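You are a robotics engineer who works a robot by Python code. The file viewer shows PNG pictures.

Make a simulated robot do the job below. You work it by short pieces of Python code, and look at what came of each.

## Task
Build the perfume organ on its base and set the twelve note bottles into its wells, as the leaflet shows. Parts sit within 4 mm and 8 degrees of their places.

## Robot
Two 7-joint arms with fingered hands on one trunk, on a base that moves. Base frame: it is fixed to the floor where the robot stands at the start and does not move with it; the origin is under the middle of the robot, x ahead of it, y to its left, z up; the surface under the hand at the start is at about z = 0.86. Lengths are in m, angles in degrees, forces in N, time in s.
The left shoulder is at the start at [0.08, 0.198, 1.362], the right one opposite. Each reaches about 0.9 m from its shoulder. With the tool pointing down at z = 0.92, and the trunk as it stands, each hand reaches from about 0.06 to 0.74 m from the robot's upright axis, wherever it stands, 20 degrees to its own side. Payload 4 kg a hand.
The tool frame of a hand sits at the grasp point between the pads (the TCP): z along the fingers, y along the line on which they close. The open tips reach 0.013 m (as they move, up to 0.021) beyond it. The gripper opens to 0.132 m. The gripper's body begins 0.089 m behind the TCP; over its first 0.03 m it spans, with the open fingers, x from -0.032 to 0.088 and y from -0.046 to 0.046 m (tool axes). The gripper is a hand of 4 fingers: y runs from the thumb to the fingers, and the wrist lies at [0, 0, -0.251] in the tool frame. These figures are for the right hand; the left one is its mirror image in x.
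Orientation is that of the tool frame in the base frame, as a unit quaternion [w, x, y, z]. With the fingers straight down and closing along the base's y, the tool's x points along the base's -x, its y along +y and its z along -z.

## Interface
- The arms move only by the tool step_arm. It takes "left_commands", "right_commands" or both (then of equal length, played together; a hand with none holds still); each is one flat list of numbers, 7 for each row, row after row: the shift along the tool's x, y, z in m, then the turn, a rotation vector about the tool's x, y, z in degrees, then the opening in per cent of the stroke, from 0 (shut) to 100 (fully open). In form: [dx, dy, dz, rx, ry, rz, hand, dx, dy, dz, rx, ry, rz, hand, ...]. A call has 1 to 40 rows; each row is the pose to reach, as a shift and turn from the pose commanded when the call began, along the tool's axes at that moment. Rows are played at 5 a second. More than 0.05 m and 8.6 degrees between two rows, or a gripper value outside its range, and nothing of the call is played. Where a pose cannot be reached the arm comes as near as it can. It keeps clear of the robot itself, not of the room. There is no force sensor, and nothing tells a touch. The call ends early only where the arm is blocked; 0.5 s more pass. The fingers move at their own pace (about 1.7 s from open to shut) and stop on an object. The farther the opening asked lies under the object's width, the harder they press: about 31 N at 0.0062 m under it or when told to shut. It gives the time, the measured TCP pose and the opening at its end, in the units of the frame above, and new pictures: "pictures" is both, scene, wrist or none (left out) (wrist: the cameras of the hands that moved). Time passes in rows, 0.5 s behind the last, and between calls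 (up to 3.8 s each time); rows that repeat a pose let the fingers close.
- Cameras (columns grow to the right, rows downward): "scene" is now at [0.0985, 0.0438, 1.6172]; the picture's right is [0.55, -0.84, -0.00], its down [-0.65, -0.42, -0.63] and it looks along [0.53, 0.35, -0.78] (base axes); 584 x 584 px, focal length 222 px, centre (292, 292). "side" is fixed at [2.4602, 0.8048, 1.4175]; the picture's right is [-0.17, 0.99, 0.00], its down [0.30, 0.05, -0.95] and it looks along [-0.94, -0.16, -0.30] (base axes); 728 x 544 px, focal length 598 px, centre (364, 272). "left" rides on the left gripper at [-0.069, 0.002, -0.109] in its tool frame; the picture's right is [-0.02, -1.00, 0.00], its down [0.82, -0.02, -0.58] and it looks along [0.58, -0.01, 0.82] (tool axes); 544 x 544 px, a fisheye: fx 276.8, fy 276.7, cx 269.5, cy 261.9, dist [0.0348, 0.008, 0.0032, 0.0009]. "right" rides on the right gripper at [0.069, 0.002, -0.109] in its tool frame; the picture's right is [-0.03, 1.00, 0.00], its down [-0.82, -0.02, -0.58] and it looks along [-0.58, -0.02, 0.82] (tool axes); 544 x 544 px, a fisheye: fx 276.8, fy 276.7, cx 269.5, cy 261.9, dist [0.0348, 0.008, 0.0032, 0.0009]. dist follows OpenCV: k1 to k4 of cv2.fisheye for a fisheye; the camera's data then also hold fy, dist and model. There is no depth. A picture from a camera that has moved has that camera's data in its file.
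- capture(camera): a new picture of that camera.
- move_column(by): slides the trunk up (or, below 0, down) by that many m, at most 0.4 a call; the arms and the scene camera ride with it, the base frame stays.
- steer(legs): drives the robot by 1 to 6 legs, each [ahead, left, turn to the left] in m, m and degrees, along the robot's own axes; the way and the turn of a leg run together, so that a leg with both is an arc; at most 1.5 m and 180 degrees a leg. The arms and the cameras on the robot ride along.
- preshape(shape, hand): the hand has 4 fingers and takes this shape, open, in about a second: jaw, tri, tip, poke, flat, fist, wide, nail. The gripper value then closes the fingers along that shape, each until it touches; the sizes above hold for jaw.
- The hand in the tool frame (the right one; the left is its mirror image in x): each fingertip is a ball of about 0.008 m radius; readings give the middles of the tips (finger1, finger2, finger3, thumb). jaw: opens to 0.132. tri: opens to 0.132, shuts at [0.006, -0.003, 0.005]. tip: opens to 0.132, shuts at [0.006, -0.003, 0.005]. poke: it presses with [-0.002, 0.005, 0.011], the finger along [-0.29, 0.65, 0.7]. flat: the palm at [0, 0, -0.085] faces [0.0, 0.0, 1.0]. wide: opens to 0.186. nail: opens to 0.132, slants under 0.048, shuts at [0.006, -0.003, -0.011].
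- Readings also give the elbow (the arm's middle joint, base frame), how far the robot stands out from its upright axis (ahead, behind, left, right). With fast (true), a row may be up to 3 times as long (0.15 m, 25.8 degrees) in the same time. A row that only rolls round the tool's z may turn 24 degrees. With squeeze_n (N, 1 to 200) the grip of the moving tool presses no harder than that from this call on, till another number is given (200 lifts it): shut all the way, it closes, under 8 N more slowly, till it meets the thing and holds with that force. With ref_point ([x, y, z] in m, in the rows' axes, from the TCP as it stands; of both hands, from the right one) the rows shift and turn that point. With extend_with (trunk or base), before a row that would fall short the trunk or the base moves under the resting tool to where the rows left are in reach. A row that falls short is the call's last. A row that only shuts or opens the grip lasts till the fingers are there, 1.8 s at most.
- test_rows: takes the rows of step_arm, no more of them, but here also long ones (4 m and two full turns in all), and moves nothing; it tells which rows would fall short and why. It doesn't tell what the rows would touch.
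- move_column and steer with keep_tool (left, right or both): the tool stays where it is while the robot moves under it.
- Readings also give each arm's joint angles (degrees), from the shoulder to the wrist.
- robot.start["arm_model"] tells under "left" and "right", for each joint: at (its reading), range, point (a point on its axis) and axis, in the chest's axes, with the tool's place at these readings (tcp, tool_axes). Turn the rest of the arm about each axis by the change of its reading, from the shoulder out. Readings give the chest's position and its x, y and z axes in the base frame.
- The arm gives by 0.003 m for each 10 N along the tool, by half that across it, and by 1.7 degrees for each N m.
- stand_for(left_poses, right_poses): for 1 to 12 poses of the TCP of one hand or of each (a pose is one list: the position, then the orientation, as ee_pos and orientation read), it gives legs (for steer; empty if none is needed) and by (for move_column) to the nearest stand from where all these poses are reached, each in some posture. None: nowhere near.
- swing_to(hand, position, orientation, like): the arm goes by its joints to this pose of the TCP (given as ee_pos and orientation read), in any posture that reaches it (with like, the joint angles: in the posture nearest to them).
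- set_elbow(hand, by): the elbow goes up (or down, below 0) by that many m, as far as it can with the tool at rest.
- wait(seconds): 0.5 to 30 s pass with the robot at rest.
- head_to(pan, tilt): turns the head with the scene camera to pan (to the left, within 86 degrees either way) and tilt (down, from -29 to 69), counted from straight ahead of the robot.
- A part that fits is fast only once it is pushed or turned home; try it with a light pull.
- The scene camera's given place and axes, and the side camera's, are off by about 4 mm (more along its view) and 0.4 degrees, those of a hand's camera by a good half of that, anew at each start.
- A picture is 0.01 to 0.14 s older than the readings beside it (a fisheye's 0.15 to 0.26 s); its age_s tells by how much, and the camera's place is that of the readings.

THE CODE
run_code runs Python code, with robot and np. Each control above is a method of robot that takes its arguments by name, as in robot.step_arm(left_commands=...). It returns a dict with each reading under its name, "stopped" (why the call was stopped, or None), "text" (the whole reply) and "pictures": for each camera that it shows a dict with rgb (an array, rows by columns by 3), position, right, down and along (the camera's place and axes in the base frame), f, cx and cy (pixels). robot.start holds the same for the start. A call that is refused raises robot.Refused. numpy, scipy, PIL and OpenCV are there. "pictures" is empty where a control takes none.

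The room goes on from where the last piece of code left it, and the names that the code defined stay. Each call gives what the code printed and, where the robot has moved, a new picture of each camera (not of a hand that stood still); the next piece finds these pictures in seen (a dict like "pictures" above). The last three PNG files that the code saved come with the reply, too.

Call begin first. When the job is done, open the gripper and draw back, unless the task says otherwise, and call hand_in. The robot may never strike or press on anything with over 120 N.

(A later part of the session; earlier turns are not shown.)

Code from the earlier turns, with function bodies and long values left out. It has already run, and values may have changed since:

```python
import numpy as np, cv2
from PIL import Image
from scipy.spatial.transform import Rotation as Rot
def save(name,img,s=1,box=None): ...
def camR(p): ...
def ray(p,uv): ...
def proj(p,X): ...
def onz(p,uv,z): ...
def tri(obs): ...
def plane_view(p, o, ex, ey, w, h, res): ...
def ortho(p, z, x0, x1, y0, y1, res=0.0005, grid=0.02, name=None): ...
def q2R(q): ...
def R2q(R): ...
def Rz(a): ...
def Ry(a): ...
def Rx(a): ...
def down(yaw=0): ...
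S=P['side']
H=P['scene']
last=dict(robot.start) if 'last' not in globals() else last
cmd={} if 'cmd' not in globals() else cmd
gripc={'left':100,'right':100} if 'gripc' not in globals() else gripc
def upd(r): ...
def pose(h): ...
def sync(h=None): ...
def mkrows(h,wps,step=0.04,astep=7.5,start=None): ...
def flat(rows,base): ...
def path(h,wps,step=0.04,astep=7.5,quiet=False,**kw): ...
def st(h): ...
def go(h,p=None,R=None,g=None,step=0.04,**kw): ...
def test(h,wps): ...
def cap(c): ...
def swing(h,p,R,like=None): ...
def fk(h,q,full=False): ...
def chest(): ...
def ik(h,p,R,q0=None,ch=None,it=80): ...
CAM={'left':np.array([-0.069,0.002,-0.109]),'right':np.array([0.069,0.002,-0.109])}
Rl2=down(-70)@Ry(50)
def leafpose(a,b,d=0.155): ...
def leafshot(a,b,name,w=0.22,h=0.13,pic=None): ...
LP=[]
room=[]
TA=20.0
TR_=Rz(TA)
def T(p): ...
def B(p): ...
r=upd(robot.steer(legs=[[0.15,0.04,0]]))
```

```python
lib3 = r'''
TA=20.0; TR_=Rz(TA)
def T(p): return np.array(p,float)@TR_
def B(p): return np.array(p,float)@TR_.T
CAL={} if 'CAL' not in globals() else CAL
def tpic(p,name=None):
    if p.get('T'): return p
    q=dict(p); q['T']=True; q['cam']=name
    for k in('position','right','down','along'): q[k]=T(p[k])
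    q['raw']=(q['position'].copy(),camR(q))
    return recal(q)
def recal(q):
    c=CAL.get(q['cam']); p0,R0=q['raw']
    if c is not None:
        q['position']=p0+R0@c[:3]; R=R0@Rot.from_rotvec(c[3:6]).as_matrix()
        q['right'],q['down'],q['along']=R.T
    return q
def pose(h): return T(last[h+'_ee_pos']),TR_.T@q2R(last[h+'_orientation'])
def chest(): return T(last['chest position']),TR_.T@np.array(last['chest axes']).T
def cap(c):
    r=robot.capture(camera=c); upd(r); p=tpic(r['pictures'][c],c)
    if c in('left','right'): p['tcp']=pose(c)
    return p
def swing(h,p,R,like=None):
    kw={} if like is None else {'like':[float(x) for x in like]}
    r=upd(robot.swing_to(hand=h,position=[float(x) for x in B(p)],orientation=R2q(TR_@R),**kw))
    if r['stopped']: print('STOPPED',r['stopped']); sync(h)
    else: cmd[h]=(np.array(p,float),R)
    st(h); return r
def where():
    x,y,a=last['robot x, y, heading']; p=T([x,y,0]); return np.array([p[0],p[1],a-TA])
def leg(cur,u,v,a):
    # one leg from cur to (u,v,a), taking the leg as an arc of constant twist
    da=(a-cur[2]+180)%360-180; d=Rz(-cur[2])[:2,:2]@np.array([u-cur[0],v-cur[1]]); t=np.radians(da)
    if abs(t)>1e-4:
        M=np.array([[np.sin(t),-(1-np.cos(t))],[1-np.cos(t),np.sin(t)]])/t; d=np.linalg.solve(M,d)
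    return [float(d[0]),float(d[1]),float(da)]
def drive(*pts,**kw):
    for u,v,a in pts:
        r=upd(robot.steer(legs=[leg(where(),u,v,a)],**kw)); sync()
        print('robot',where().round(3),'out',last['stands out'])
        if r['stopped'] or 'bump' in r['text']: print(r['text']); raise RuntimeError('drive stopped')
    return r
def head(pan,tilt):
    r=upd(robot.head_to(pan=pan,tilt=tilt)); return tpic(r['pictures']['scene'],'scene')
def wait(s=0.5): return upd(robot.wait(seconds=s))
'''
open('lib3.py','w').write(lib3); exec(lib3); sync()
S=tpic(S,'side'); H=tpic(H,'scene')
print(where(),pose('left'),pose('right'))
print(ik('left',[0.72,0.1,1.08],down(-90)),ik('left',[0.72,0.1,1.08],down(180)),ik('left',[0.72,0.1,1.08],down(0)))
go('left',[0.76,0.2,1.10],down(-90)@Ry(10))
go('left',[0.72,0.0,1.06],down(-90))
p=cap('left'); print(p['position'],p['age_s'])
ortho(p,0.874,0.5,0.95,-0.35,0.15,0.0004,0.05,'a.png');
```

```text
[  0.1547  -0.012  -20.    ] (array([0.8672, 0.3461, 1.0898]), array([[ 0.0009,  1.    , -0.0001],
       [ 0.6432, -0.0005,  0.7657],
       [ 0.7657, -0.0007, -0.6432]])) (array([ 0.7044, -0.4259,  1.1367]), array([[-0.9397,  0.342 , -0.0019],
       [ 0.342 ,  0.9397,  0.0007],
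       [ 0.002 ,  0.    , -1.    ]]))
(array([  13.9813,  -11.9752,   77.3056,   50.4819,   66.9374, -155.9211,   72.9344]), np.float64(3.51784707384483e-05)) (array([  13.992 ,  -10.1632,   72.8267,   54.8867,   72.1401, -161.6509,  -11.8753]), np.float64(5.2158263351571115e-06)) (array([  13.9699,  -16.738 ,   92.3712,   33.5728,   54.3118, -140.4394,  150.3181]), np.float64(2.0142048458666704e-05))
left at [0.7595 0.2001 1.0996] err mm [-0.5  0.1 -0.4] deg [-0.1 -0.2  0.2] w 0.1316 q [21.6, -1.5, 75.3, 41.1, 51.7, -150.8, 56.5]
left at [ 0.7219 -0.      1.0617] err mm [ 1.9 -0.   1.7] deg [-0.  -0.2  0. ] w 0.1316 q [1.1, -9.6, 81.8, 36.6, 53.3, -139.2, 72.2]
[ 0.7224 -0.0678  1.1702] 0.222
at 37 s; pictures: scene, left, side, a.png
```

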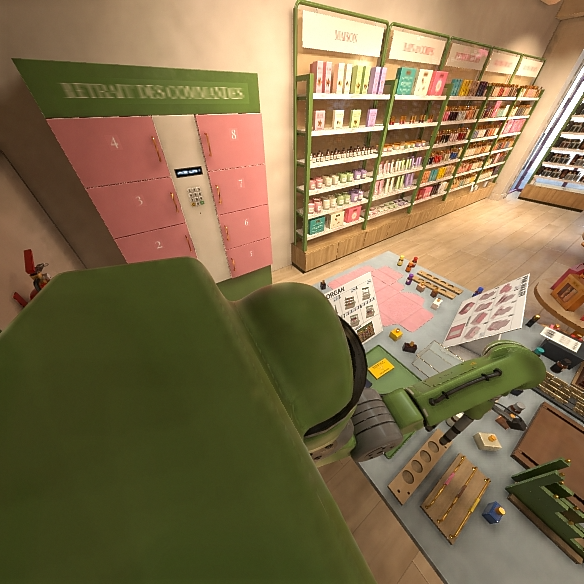

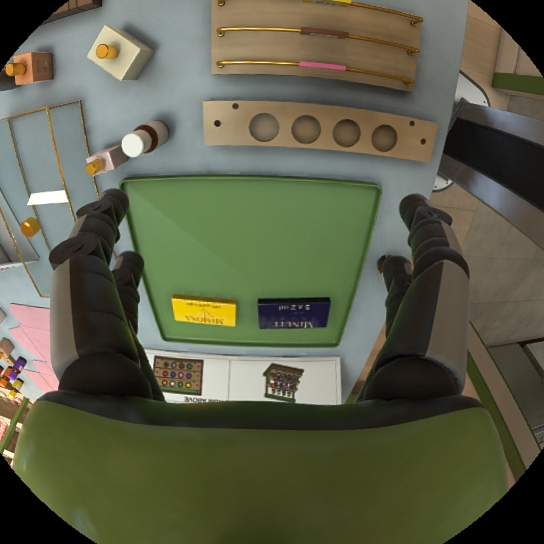

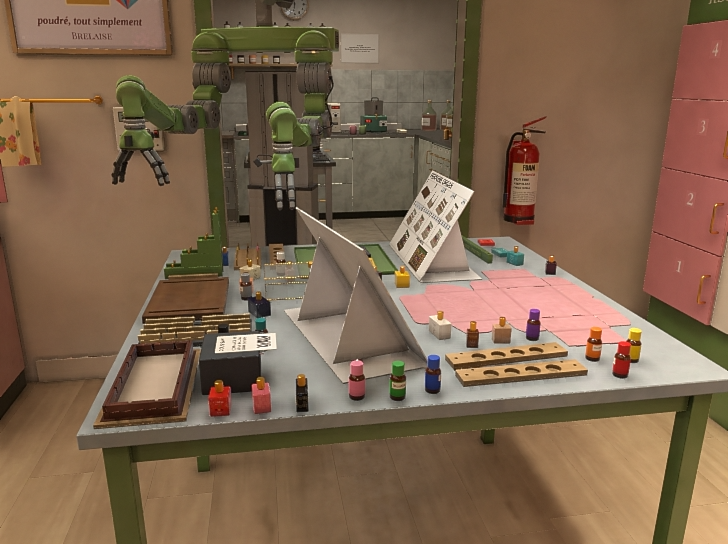

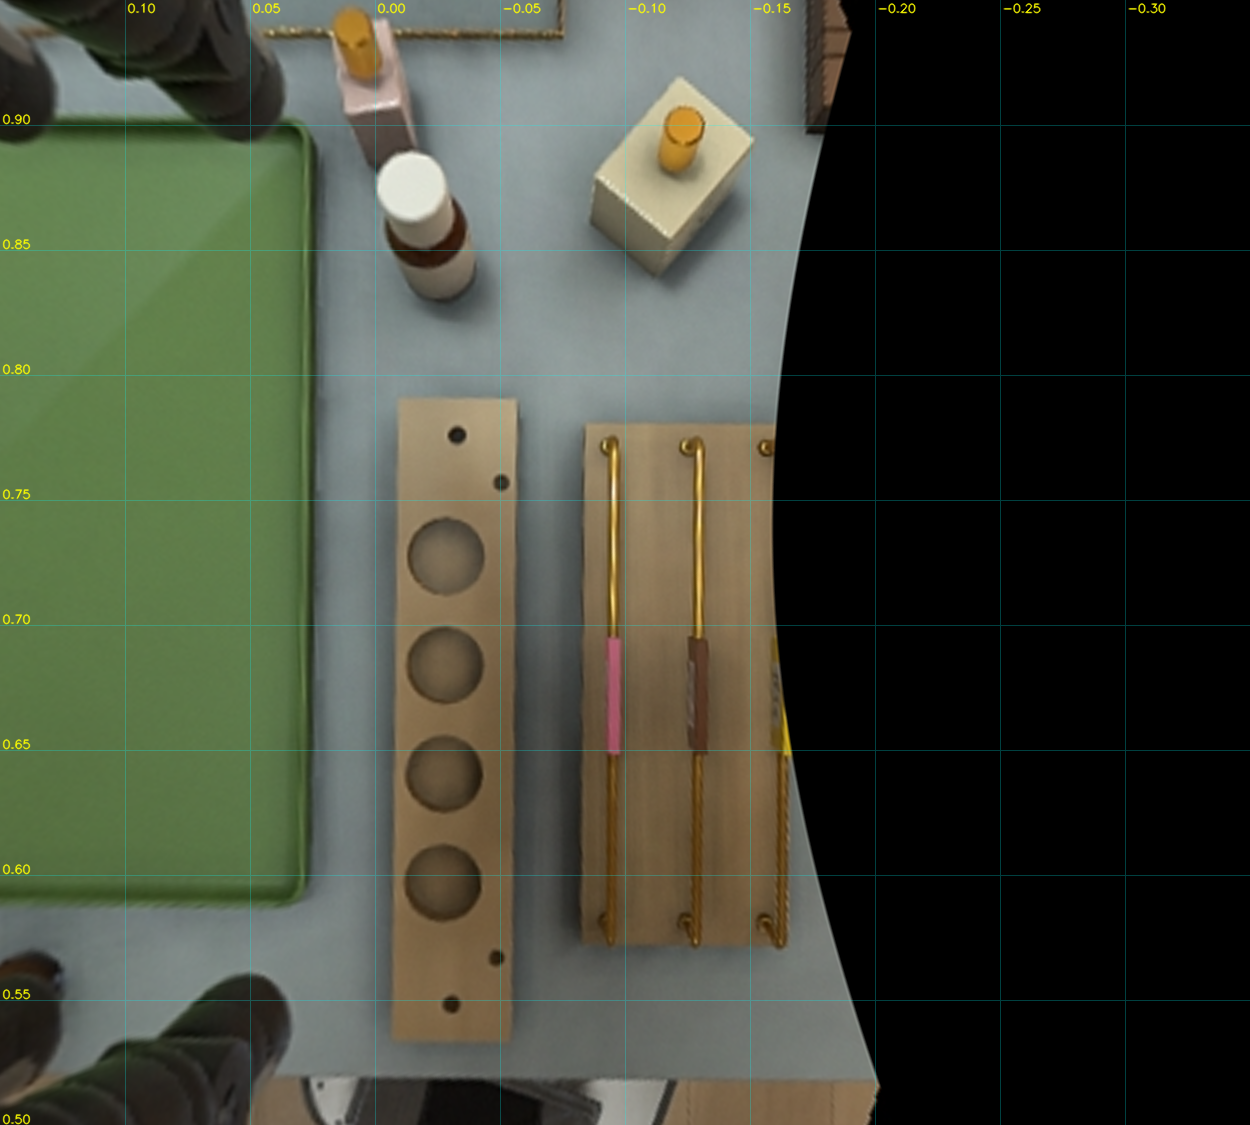

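```python
CP=[]
def viewpose(h,X,R,d,ang=10):
    s=1 if h=='left' else -1
    dirn=R@np.array([s*np.sin(np.radians(ang)),0,np.cos(np.radians(ang))])
    return np.array(X)-d*dirn-R@CAM[h]
X0=np.array([0.662,-0.03,0.874])
plan=[(-90,0,0,0.23,8),(-90,20,0,0.24,5),(-90,-25,0,0.24,15),(-135,0,0,0.25,12),(-180,0,0,0.27,15),(-180,15,15,0.27,15),(-135,-10,-15,0.26,10),(-45,0,0,0.25,12),(0,0,0,0.27,15),(0,-25,0,0.27,15),(-45,10,15,0.26,10),(-90,0,-20,0.26,8),(-90,0,15,0.26,8)]
q=last['left_joint angles']
for yaw,ty,tx,d,ang in plan:
    R=down(yaw)@Ry(ty)@Rx(tx); p=viewpose('left',X0,R,d,ang); q,e=ik('left',p,R,q); print(p,q.round(0),round(e,4))
```

```text
[0.66   0.007  0.9928] [  -1.  -26.   79.   50.   47. -130.   67.] 0.0
[ 0.66   -0.0293  1.0127] [ -16.  -11.   78.   31.   38. -142.   87.] 0.0
[0.66   0.0281 0.9824] [  19.  -32.   77.   54.   67. -121.   47.] 0.0
[ 0.6726 -0.0165  1.0095] [  -3.  -18.   74.   52.   51. -136.   29.] 0.0
[ 0.6611 -0.028   1.0258] [  -5.  -18.   71.   58.   58. -145.   -7.] 0.0001
[ 0.6231 -0.0674  1.0159] [ -26.  -21.   65.   66.   32. -141.    5.] 0.0002
[0.6677 0.0323 1.0092] [  14.  -30.   71.   67.   64. -128.   13.] 0.0001
[ 0.6485 -0.0194  1.0095] [  -5.  -29.   87.   44.   46. -129.  116.] 0.0
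[ 0.6629 -0.032   1.0258] [  -6.  -25.   93.   33.   45. -127.  161.] 0.0
[ 0.5986 -0.032   1.0119] [ -22.  -60.   85.   77.   14. -100.  162.] 0.0
[ 0.6884 -0.0053  1.0185] [   4.    2.   78.   14.   64. -142.  120.] 0.0
[0.6093 0.0028 1.0128] [ -12.  -51.   73.   87.   26. -112.   67.] 0.0001
[0.6985 0.0028 1.0179] [   3.    3.   74.   20.   62. -144.   75.] 0.0
at 37 s; pictures: none, as the robot has not moved
```

```python
for yaw,ty,tx,d,ang in plan:
    R=down(yaw)@Ry(ty)@Rx(tx); p=viewpose('left',X0,R,d,ang)
    go('left',p,R); wait(0.5); CP.append(cap('left'))
ims=[ortho(p,0.874,0.52,0.80,-0.07,0.01,0.0004,None) for p in CP]
Image.fromarray(np.hstack(ims[:7])).save('a.png');Image.fromarray(np.hstack(ims[7:])).save('b.png')
go('left',[0.70,0.05,1.08],down(-90))
```

```text
left at [0.6627 0.0076 0.9928] err mm [2.7 0.6 0. ] deg [-0.1 -0.3  0. ] w 0.1316 q [-0.7, -26.5, 80.1, 50.4, 47.2, -130.5, 68.1]
left at [ 0.6618 -0.0294  1.014 ] err mm [ 1.8 -0.1  1.3] deg [-0.2 -0.2  0.1] w 0.1316 q [-15.5, -11.1, 79.9, 30.9, 38.9, -143.0, 87.3]
left at [0.6618 0.028  0.9821] err mm [ 1.8 -0.1 -0.3] deg [ 0.  -0.2 -0.1] w 0.1316 q [18.5, -32.6, 78.8, 54.0, 67.2, -121.7, 47.4]
left at [ 0.6766 -0.0156  1.0075] err mm [ 3.9  0.9 -2. ] deg [ 0.1 -0.1 -0.1] w 0.1316 q [-3.0, -19.2, 76.5, 50.0, 51.4, -136.6, 29.4]
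left at [ 0.6637 -0.0275  1.0244] err mm [ 2.6  0.5 -1.4] deg [-0.1 -0.1 -0.1] w 0.1316 q [-5.2, -19.1, 74.6, 56.6, 58.5, -146.0, -6.5]
left at [ 0.625  -0.0704  1.0161] err mm [ 1.9 -3.1  0.2] deg [ 0.3 -0.4  0.1] w 0.1316 q [-26.9, -22.6, 70.0, 63.4, 32.7, -142.3, 6.5]
left at [0.669  0.0316 1.0097] err mm [ 1.2 -0.7  0.5] deg [-0.1  0.1  0.1] w 0.1316 q [14.1, -32.2, 77.4, 63.9, 63.8, -128.7, 13.2]
left at [ 0.65   -0.0199  1.0083] err mm [ 1.4 -0.5 -1.2] deg [ 0.1 -0.1  0.3] w 0.1316 q [-5.2, -30.0, 92.1, 43.3, 49.0, -133.2, 119.5]
left at [ 0.6645 -0.0329  1.0254] err mm [ 1.7 -0.9 -0.4] deg [-0.2 -0.3  0. ] w 0.1316 q [-6.0, -24.9, 96.7, 33.6, 48.7, -132.7, 164.8]
left at [ 0.6014 -0.0307  1.0094] err mm [ 2.7  1.3 -2.5] deg [-0.  -0.2  0.1] w 0.1316 q [-22.2, -62.0, 87.8, 80.3, 16.4, -105.0, 163.5]
left at [ 0.69   -0.0038  1.0151] err mm [ 1.6  1.5 -3.4] deg [-0.1 -0.   0.1] w 0.1316 q [4.2, 1.7, 83.6, 11.7, 69.0, -147.7, 124.4]
left at [0.6099 0.0039 1.0125] err mm [ 0.6  1.1 -0.3] deg [ 0.1 -0.4  0.3] w 0.1316 q [-12.1, -51.6, 75.8, 89.5, 29.2, -118.3, 69.4]
left at [0.6977 0.0019 1.0172] err mm [-0.8 -0.9 -0.7] deg [ 0.1 -0.2 -0.3] w 0.1316 q [2.8, 1.4, 81.1, 17.0, 66.4, -150.1, 80.1]
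left at [0.6999 0.0499 1.0778] err mm [-0.1 -0.1 -2.2] deg [ 0.  -0.3 -0. ] w 0.1316 q [6.8, -19.6, 96.8, 36.4, 61.2, -149.5, 74.5]
at 68 s; pictures: scene, left, side, a.png, b.png
```

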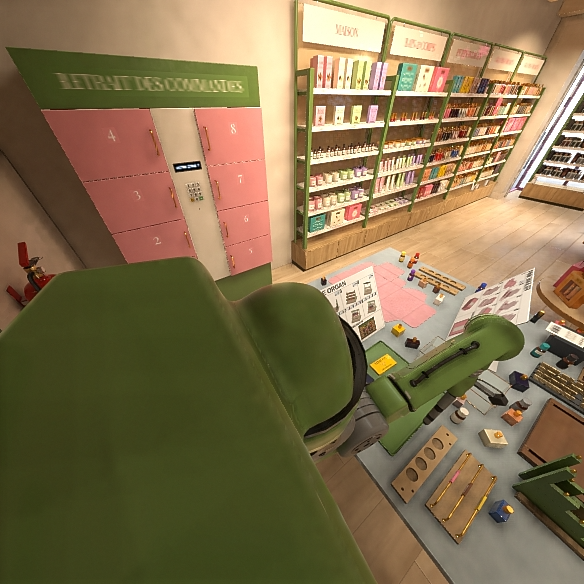

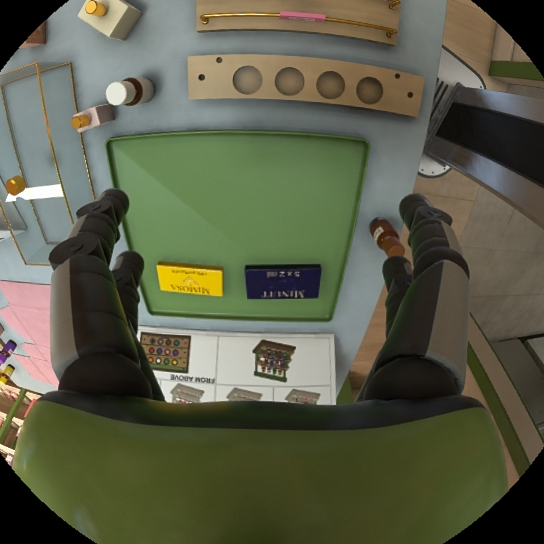

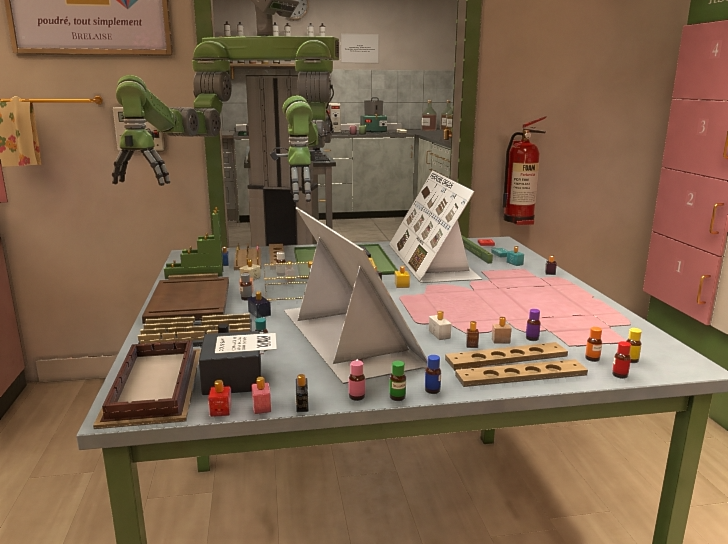

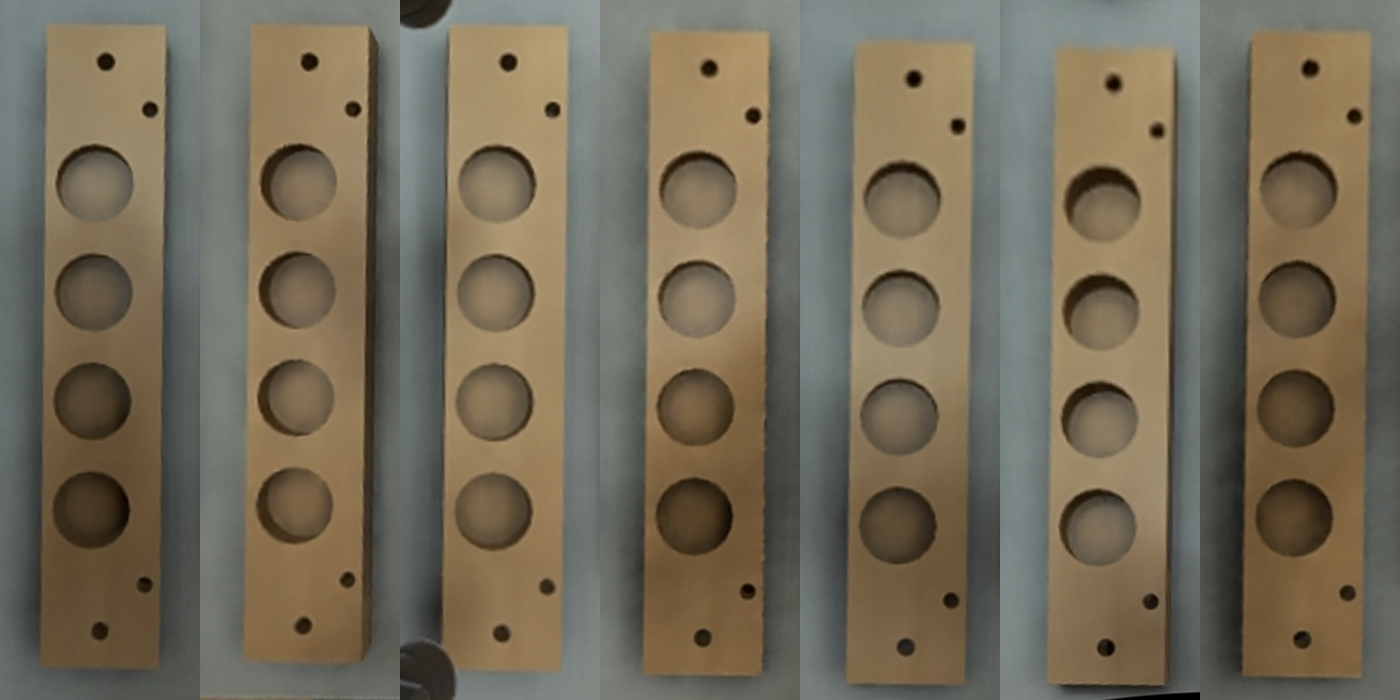

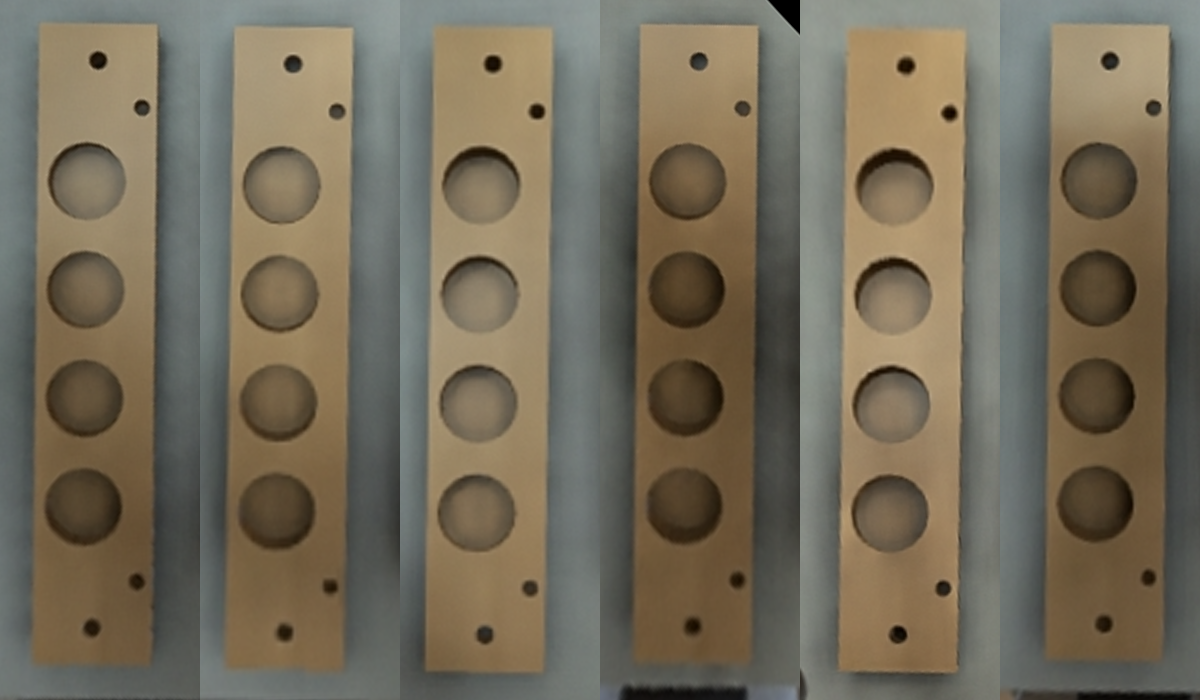

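```python
lib4 = r'''
from scipy.optimize import least_squares
from scipy import ndimage as ndi
def findcirc(p,X,r,search=0.006,dark=True,res=0.0002,ch=None):
    # circle of radius r in the horizontal plane through X, by radial edge strength; gives 3D centre on that plane, score, radius
    h=r+search+0.002
    im=plane_view(p,[X[0]-h,X[1]-h,X[2]],[1,0,0],[0,1,0],2*h,2*h,res).astype(np.float32)
    g=np.log(im[...,0]+12) if ch is None else ch(im)
    g=cv2.GaussianBlur(g,(0,0),1.5); gy,gx=np.gradient(g)
    th=np.linspace(0,2*np.pi,48,endpoint=False); c,s=np.cos(th),np.sin(th)
    def score(cx,cy,rr):
        xs=cx[...,None]+rr*c; ys=cy[...,None]+rr*s
        v=ndi.map_coordinates(gx,[ys,xs],order=1)*c+ndi.map_coordinates(gy,[ys,xs],order=1)*s
        if dark is None: v=np.abs(v)
        elif not dark: v=-v
        return (np.sign(v)*np.sqrt(np.abs(v))).mean(-1)
    n=int(search/res); a=np.arange(-n,n+1,1.0)+h/res; A,Bb=np.meshgrid(a,a)
    sc=score(A,Bb,r/res); i=np.unravel_index(sc.argmax(),sc.shape); cx,cy=A[i],Bb[i]
    best=(-9,)
    a=np.arange(-1.5,1.51,0.15); A,Bb=np.meshgrid(cx+a,cy+a)
    for rr in r/res+np.arange(-2,2.1,0.5):
        sc=score(A,Bb,rr); i=np.unravel_index(sc.argmax(),sc.shape)
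        if sc[i]>best[0]: best=(sc[i],A[i],Bb[i],rr)
    return np.array([X[0]-h+best[1]*res,X[1]-h+best[2]*res,X[2]]),float(best[0]),best[3]*res
def bundle(pics,obs,X0,name,intr=False):
    def res(v):
        CAL[name]=v[:6]; X=v[6:].reshape(-1,3); r=[]
        for p in pics: recal(p)
        for i,j,uv in obs: r+=list(proj(pics[i],X[j])[0]-uv)
        return np.r_[r,v[:3]/0.003*0.3,v[3:6]/0.005*0.3]
    s=least_squares(res,np.r_[np.zeros(6),np.ravel(X0)],x_scale=0.001,loss='soft_l1',f_scale=0.7)
    r=res(s.x)[:-6].reshape(-1,2)
    cov=np.linalg.inv(s.jac.T@s.jac)*np.mean(r**2)
    print('cal mm',s.x[:3]*1000,'deg',np.degrees(s.x[3:6]),'sd',np.sqrt(np.diag(cov))[:3]*1000,'rms',np.sqrt(np.mean(r**2)))
    return s.x[6:].reshape(-1,3),r
'''
open('lib4.py','w').write(lib4); exec(lib4)
G=np.array([[0.773,-0.033,0.874],[0.754,-0.0505,0.874],[0.565,-0.048,0.874],[0.546,-0.030,0.874]])
obs=[]
for i,p in enumerate(CP):
    for j in range(4):
        X,sc,rr=findcirc(p,G[j],0.0034,0.008); obs.append((i,j,proj(p,X)[0]))
        if i<2: print(X,sc,rr)
X,r=bundle(CP,obs,G,'left'); print(X); print(r.reshape(len(CP),-1).round(1))
print(np.linalg.norm(X[0]-X[3]),np.linalg.norm(X[1]-X[2]))
print(last['chest position'])
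```

```text
[ 0.7754 -0.0323  0.874 ] 0.4337201976990374 0.0031000000000000003
[ 0.7562 -0.0499  0.874 ] 0.42300324408898243 0.003
[ 0.5661 -0.0476  0.874 ] 0.34440323575906956 0.003
[ 0.5477 -0.0298  0.874 ] 0.33192298320910313 0.0032
[ 0.7753 -0.0336  0.874 ] 0.42001453370779057 0.0031000000000000003
[ 0.7565 -0.051   0.874 ] 0.4110747463755661 0.003
[ 0.5682 -0.0488  0.874 ] 0.34340864390114745 0.003
[ 0.5498 -0.0312  0.874 ] 0.342978571288669 0.0031000000000000003
cal mm [ 3.7779  1.8171 -1.6925] deg [-0.2655 -0.1764  0.3375] sd [1.13   1.3553 1.7353] rms 0.6416072485713638
[[ 0.7733 -0.0313  0.8725]
 [ 0.754  -0.0491  0.8722]
 [ 0.5606 -0.0452  0.8718]
 [ 0.5418 -0.0268  0.8717]]
[[ 0.1 -0.4 -0.  -0.3 -0.5 -0.1 -0.4  0. ]
 [ 0.3  0.5  0.4  0.4  1.1  0.6  0.9  0.8]
 [-0.1  1.  -0.1  0.9 -0.5  1.3 -0.6  1.1]
 [-0.8 -1.1 -0.6 -1.2 -0.8 -0.9 -0.6 -0.9]
 [ 1.1  0.   1.3  0.1  1.3 -0.2  1.3 -0.2]
 [ 0.3 -0.1  0.2 -0.1  0.1 -0.2  0.  -0.2]
 [-0.5 -0.1 -0.5  0.1 -0.4 -0.2 -0.5 -0.2]
 [ 0.5 -0.4  0.6 -0.4  0.3 -0.1  0.3 -0.1]
 [ 0.   0.2  0.1  0.2  0.3 -0.1  0.3 -0.2]
 [ 0.1  0.4  0.   0.5  0.1  0.6  0.2  0.5]
 [-0.4 -0.5 -0.4 -0.4 -0.5 -0.3 -0.6 -0.2]
 [-1.4 -0.5 -1.3 -0.7 -0.7 -0.6 -0.5 -0.6]
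 [ 0.5  1.2  0.6  1.1  1.2  1.3  1.   1.3]]
0.231571714679816 0.19342471958061347
[0.1519, 0.0401, 1.4023]
at 68 s; pictures: none, as the robot has not moved
```

```python
def overlay(p,pts,name,s=3,box=None,rad=None,col=(255,0,0),lines=None):
    box=box or (0,0,p['rgb'].shape[1],p['rgb'].shape[0])
    im=cv2.resize(p['rgb'][box[1]:box[3],box[0]:box[2]],None,fx=s,fy=s,interpolation=cv2.INTER_CUBIC)
    f=lambda X:(proj(p,X)-box[:2]+0.5)*s-0.5
    for X in pts:
        c=f(X)[0]; cv2.circle(im,(int(c[0]*16),int(c[1]*16)),32,col,-1,cv2.LINE_AA,4)
        if rad:
            d=np.array(X)-p['position']; d/=np.linalg.norm(d); a=np.cross(d,[0.3,0.5,0.8]); a/=np.linalg.norm(a); b=np.cross(d,a)
            th=np.linspace(0,2*np.pi,40)[:,None]; cv2.polylines(im,[(f(X+rad*(a*np.cos(th)+b*np.sin(th)))*16).astype(np.int32)],True,col,1,cv2.LINE_AA,4)
    for L in lines or []:
        L=np.array(L); D=np.vstack([np.linspace(L[i],L[i+1],8) for i in range(len(L)-1)])
        cv2.polylines(im,[(f(D)*16).astype(np.int32)],False,col,1,cv2.LINE_AA,4)
    if name: Image.fromarray(im).save(name)
    return im
p=CP[0]; tp,tR=p['tcp']
for q in CP[:5]:
    tp,tR=q['tcp']; print(tR.T@(q['raw'][0]-tp),(tR.T@q['raw'][1]).ravel())
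tp,tR=p['tcp']
tips=[tp+tR@np.array([sx*0.018,sy*0.0738,0.005]) for sx in(1,-1) for sy in(1,-1)]
a=overlay(p,tips,None,6,(70,170,170,300),0.008); b=overlay(p,tips,None,6,(360,170,460,300),0.008)
Image.fromarray(np.hstack([a,b])).save('a.png')
```

```text
[-0.0696  0.0018 -0.1093] [-0.0254  0.8153  0.5784 -0.9997 -0.0201 -0.0156 -0.0011 -0.5786  0.8156]
[-0.069   0.0034 -0.1074] [-0.025   0.8153  0.5785 -0.9997 -0.0198 -0.0154 -0.0011 -0.5787  0.8156]
[-0.0695  0.0015 -0.1093] [-0.0279  0.8162  0.5771 -0.9996 -0.0224 -0.0167 -0.0007 -0.5774  0.8165]
[-0.0684 -0.0001 -0.1103] [-0.0252  0.8161  0.5773 -0.9997 -0.0219 -0.0126  0.0024 -0.5775  0.8164]
[-0.0696  0.0011 -0.1085] [-0.0239  0.8166  0.5767 -0.9997 -0.0208 -0.012   0.0022 -0.5769  0.8168]
at 68 s; pictures: a.png
```

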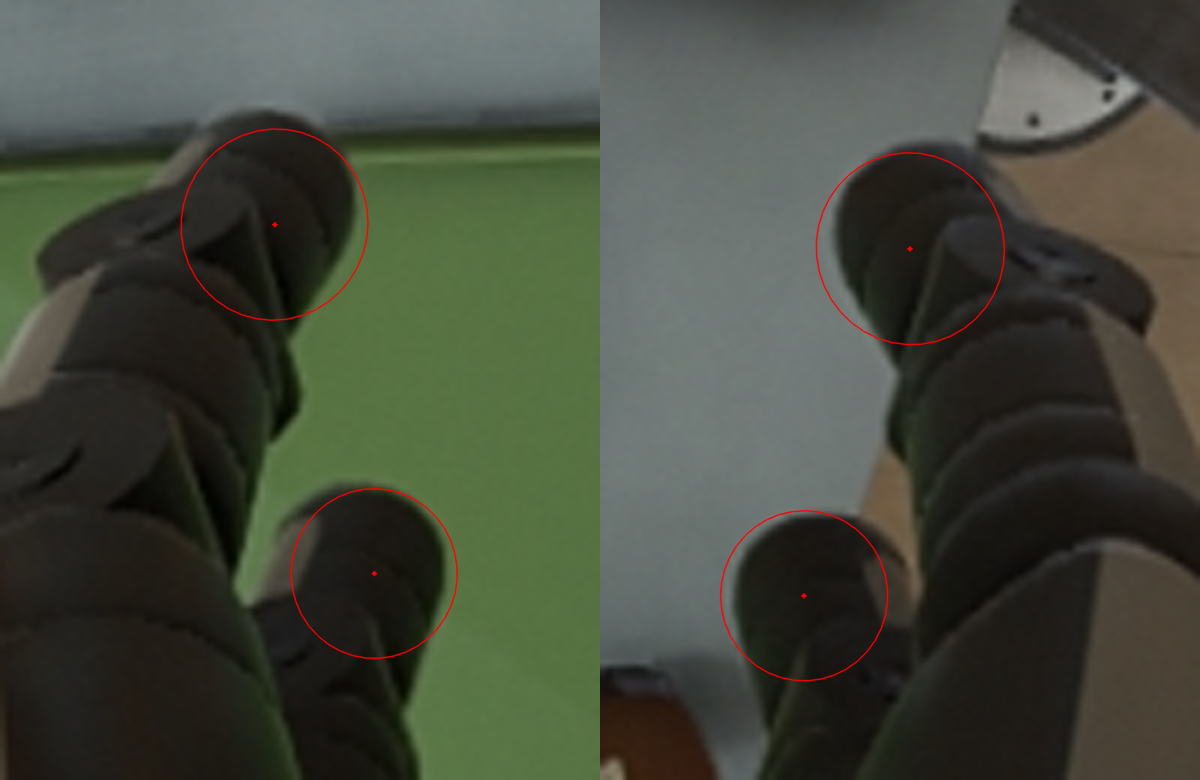

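```python
lib5 = r'''
def HR(h,phi,tilt=0):
    return down(phi+180)@Ry(tilt) if h=='left' else down(phi)@Ry(-tilt)
def rb(x,y,z):
    u,v,a=where(); p=Rz(a)@np.array([x,y,0.]); return np.array([u+p[0],v+p[1],z])
def trunk_up():
    up=last['trunk travel left (down, up)'][1]
    if up>0.008: upd(robot.move_column(by=float(up-0.002))); sync()
def trunk_to(z):
    d=z-last['chest position'][2]; d=min(d,last['trunk travel left (down, up)'][1]-0.001)
    if abs(d)>0.004: upd(robot.move_column(by=float(d))); sync()
def shape(h,s):
    r=upd(robot.preshape(shape=s,hand=h)); gripc[h]=100; return r
'''
open('lib5.py','w').write(lib5); exec(lib5)
a=where()[2]
go('left',rb(0.42,0.22,1.04),HR('left',a+20,0))
go('right',rb(0.42,-0.22,1.04),HR('right',a,0))
trunk_up()
print(pose('left')[0],pose('right')[0],last['chest position'])
drive((0.16,-0.2,0))
p=head(-50,55); save('a.png',p,1.5)
```

```text
left at [0.6259 0.0509 1.0384] err mm [ 1.2 -0.1 -1.6] deg [-0.1 -0.3  0.1] w 0.1316 q [4.1, -35.9, 83.9, 69.8, 71.3, -160.8, -2.7]
right at [ 0.472  -0.3611  1.04  ] err mm [-2.2  1.3 -0. ] deg [-0.  -0.1 -0. ] w 0.1319 q [3.5, -36.9, 83.7, 68.8, 114.0, 154.9, 20.5]
[0.6266 0.0497 1.0535] [ 0.4723 -0.3627  1.0557] [0.1516, 0.0386, 1.4292]
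robot [ 0.157 -0.203 -0.1  ] out [0.475, 0.275, 0.312, 0.298]
at 79 s; pictures: scene, right, left, side, a.png
```

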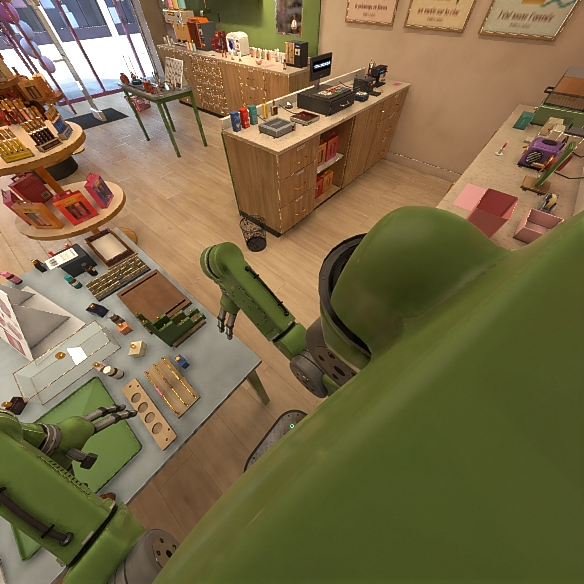

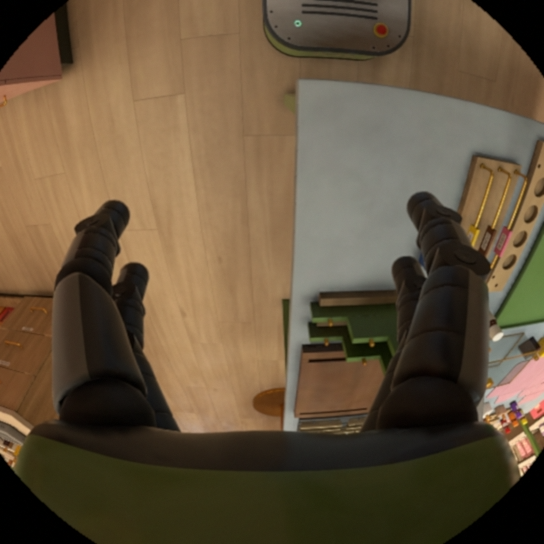

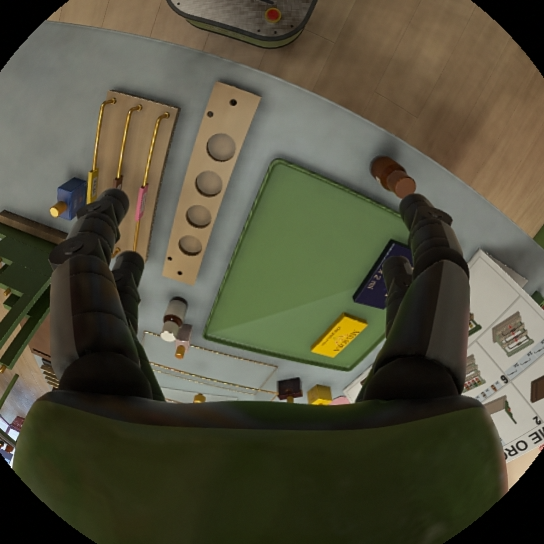

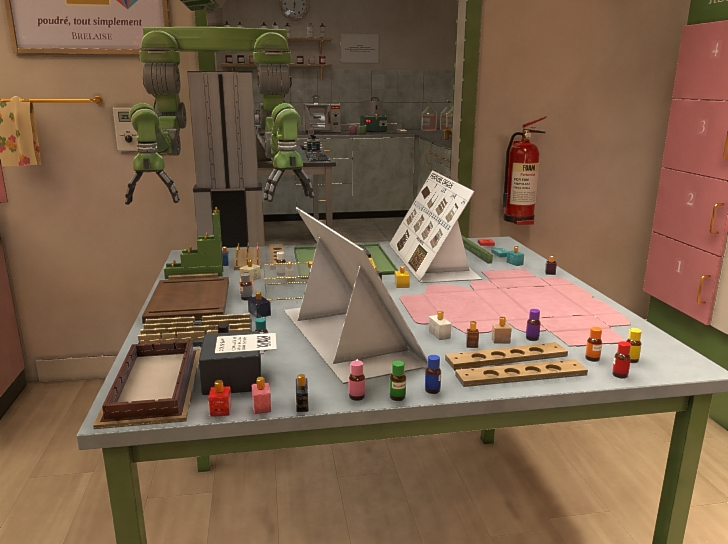

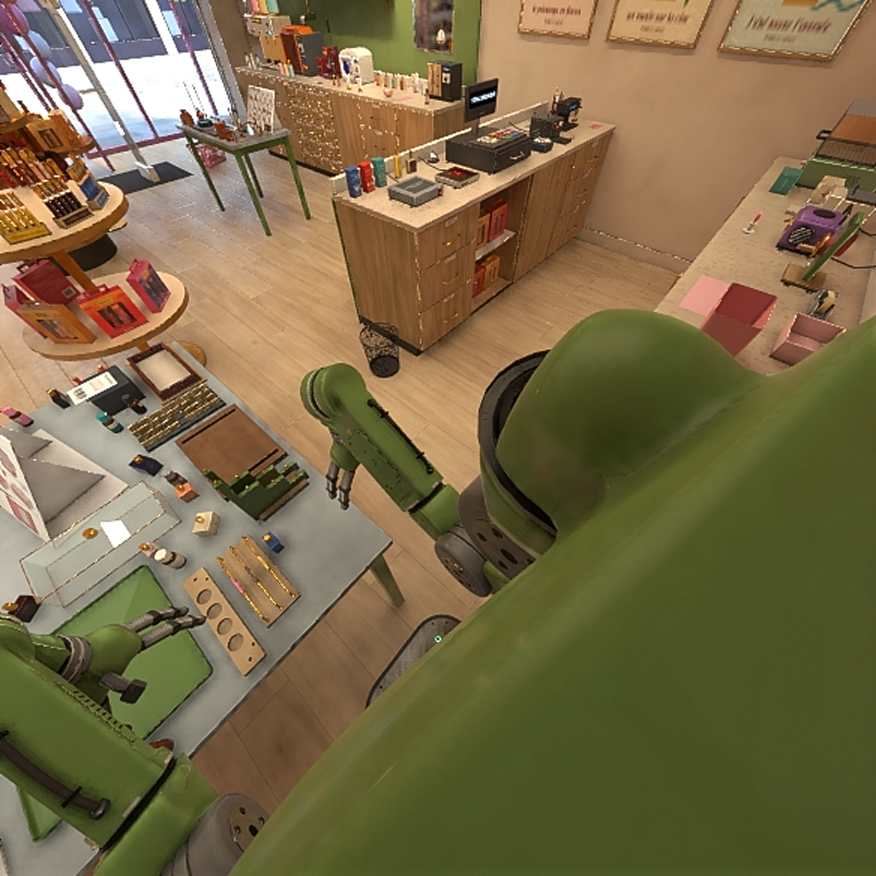

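```python
drive((0.22,-0.80,0),(0.95,-0.88,0),(0.98,-0.86,90))
p=head(0,55); save('a.png',p,2,(100,60,484,400))
print(pose('left')[0],pose('right')[0])
```

```text
robot [ 0.218 -0.795 -0.4  ] out [0.476, 0.275, 0.31, 0.3]
robot [ 0.97  -0.886 -1.1  ] out [0.475, 0.275, 0.309, 0.301]
robot [ 0.982 -0.863 89.5  ] out [0.477, 0.275, 0.309, 0.301]
[ 0.7642 -0.4412  1.0535] [ 1.204  -0.4471  1.0546]
at 93 s; pictures: scene, right, left, side, a.png
```

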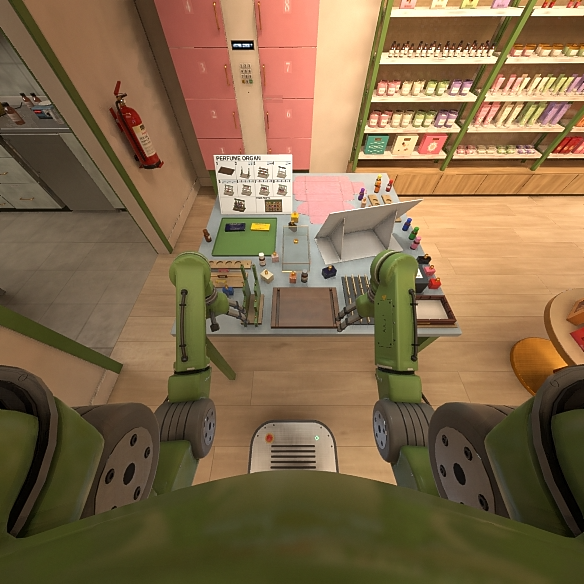

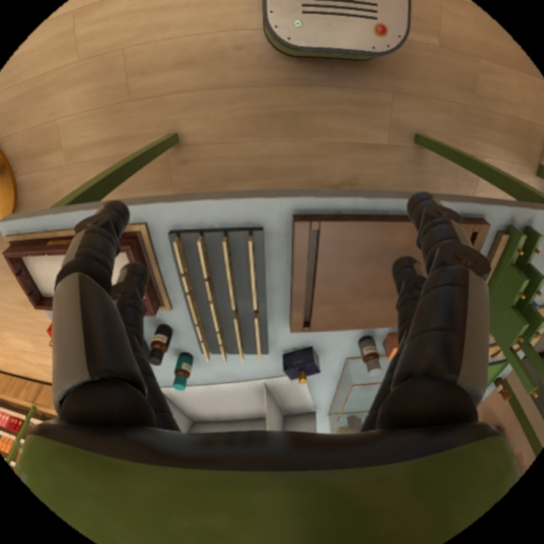

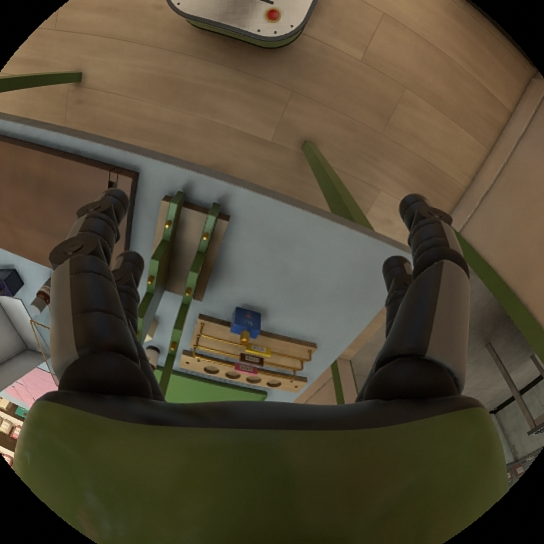

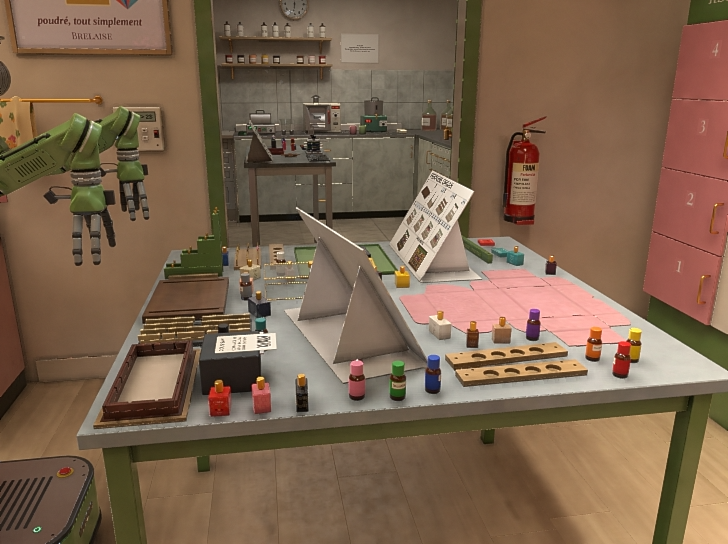

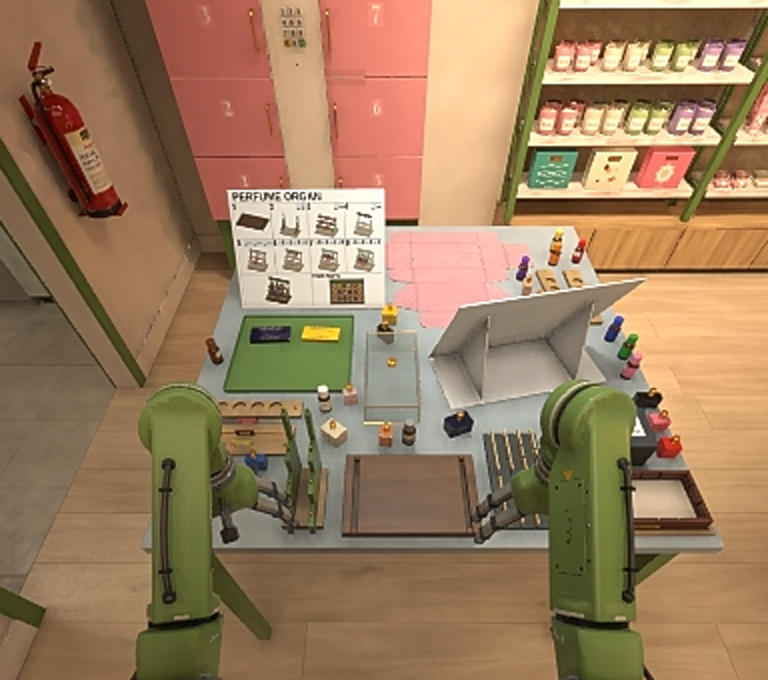

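```python
go('right',[1.36,-0.47,1.06],HR('right',80))
go('left',[0.98,-0.44,1.04],HR('left',90))
BP=[]
for p,R in [([1.02,-0.27,1.02],HR('left',90)),([0.97,-0.27,0.98],HR('left',90)),([1.10,-0.27,0.98],HR('left',90)),([1.04,-0.36,0.97],HR('left',90,25))]:
    go('left',p,R); wait(); BP.append(cap('left'))
ortho(BP[0],0.88,0.76,1.22,-0.42,-0.12,0.0004,0.02,'a.png')
ortho(BP[3],0.88,0.76,1.22,-0.42,-0.12,0.0004,0.02,'b.png');
```

```text
right at [ 1.3596 -0.4726  1.056 ] err mm [-0.4 -2.6 -4. ] deg [-0.2  0.3 -0. ] w 0.1319 q [29.3, -32.2, 85.2, 61.4, 116.1, 152.7, 6.2]
left at [ 0.9794 -0.4396  1.0409] err mm [-0.6  0.4  0.9] deg [-0.3 -0.   0.1] w 0.1316 q [-28.8, -23.1, 79.2, 55.4, 58.3, -145.5, -2.2]
left at [ 1.0174 -0.2698  1.0208] err mm [-2.6  0.2  0.8] deg [-0.7  0.2  0.4] w 0.1316 q [-23.9, 29.5, 39.6, 31.2, 44.4, -125.6, -21.1]
left at [ 0.9684 -0.2691  0.9804] err mm [-1.6  0.9  0.4] deg [-0.3 -0.   0.2] w 0.1316 q [-19.1, 24.3, 38.0, 35.4, 41.6, -121.0, -28.8]
left at [ 1.0988 -0.269   0.9793] err mm [-1.2  1.  -0.7] deg [-0.1 -0.1 -0.2] w 0.1316 q [-30.9, 48.5, 17.6, 21.3, 33.5, -105.8, -25.4]
left at [ 1.0366 -0.3612  0.9703] err mm [-3.4 -1.2  0.3] deg [ 0.1 -0.  -0.1] w 0.1316 q [-38.1, -9.1, 43.6, 72.5, 18.0, -105.1, -20.2]
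at 104 s; pictures: scene, right, left, side, a.png, b.png
```

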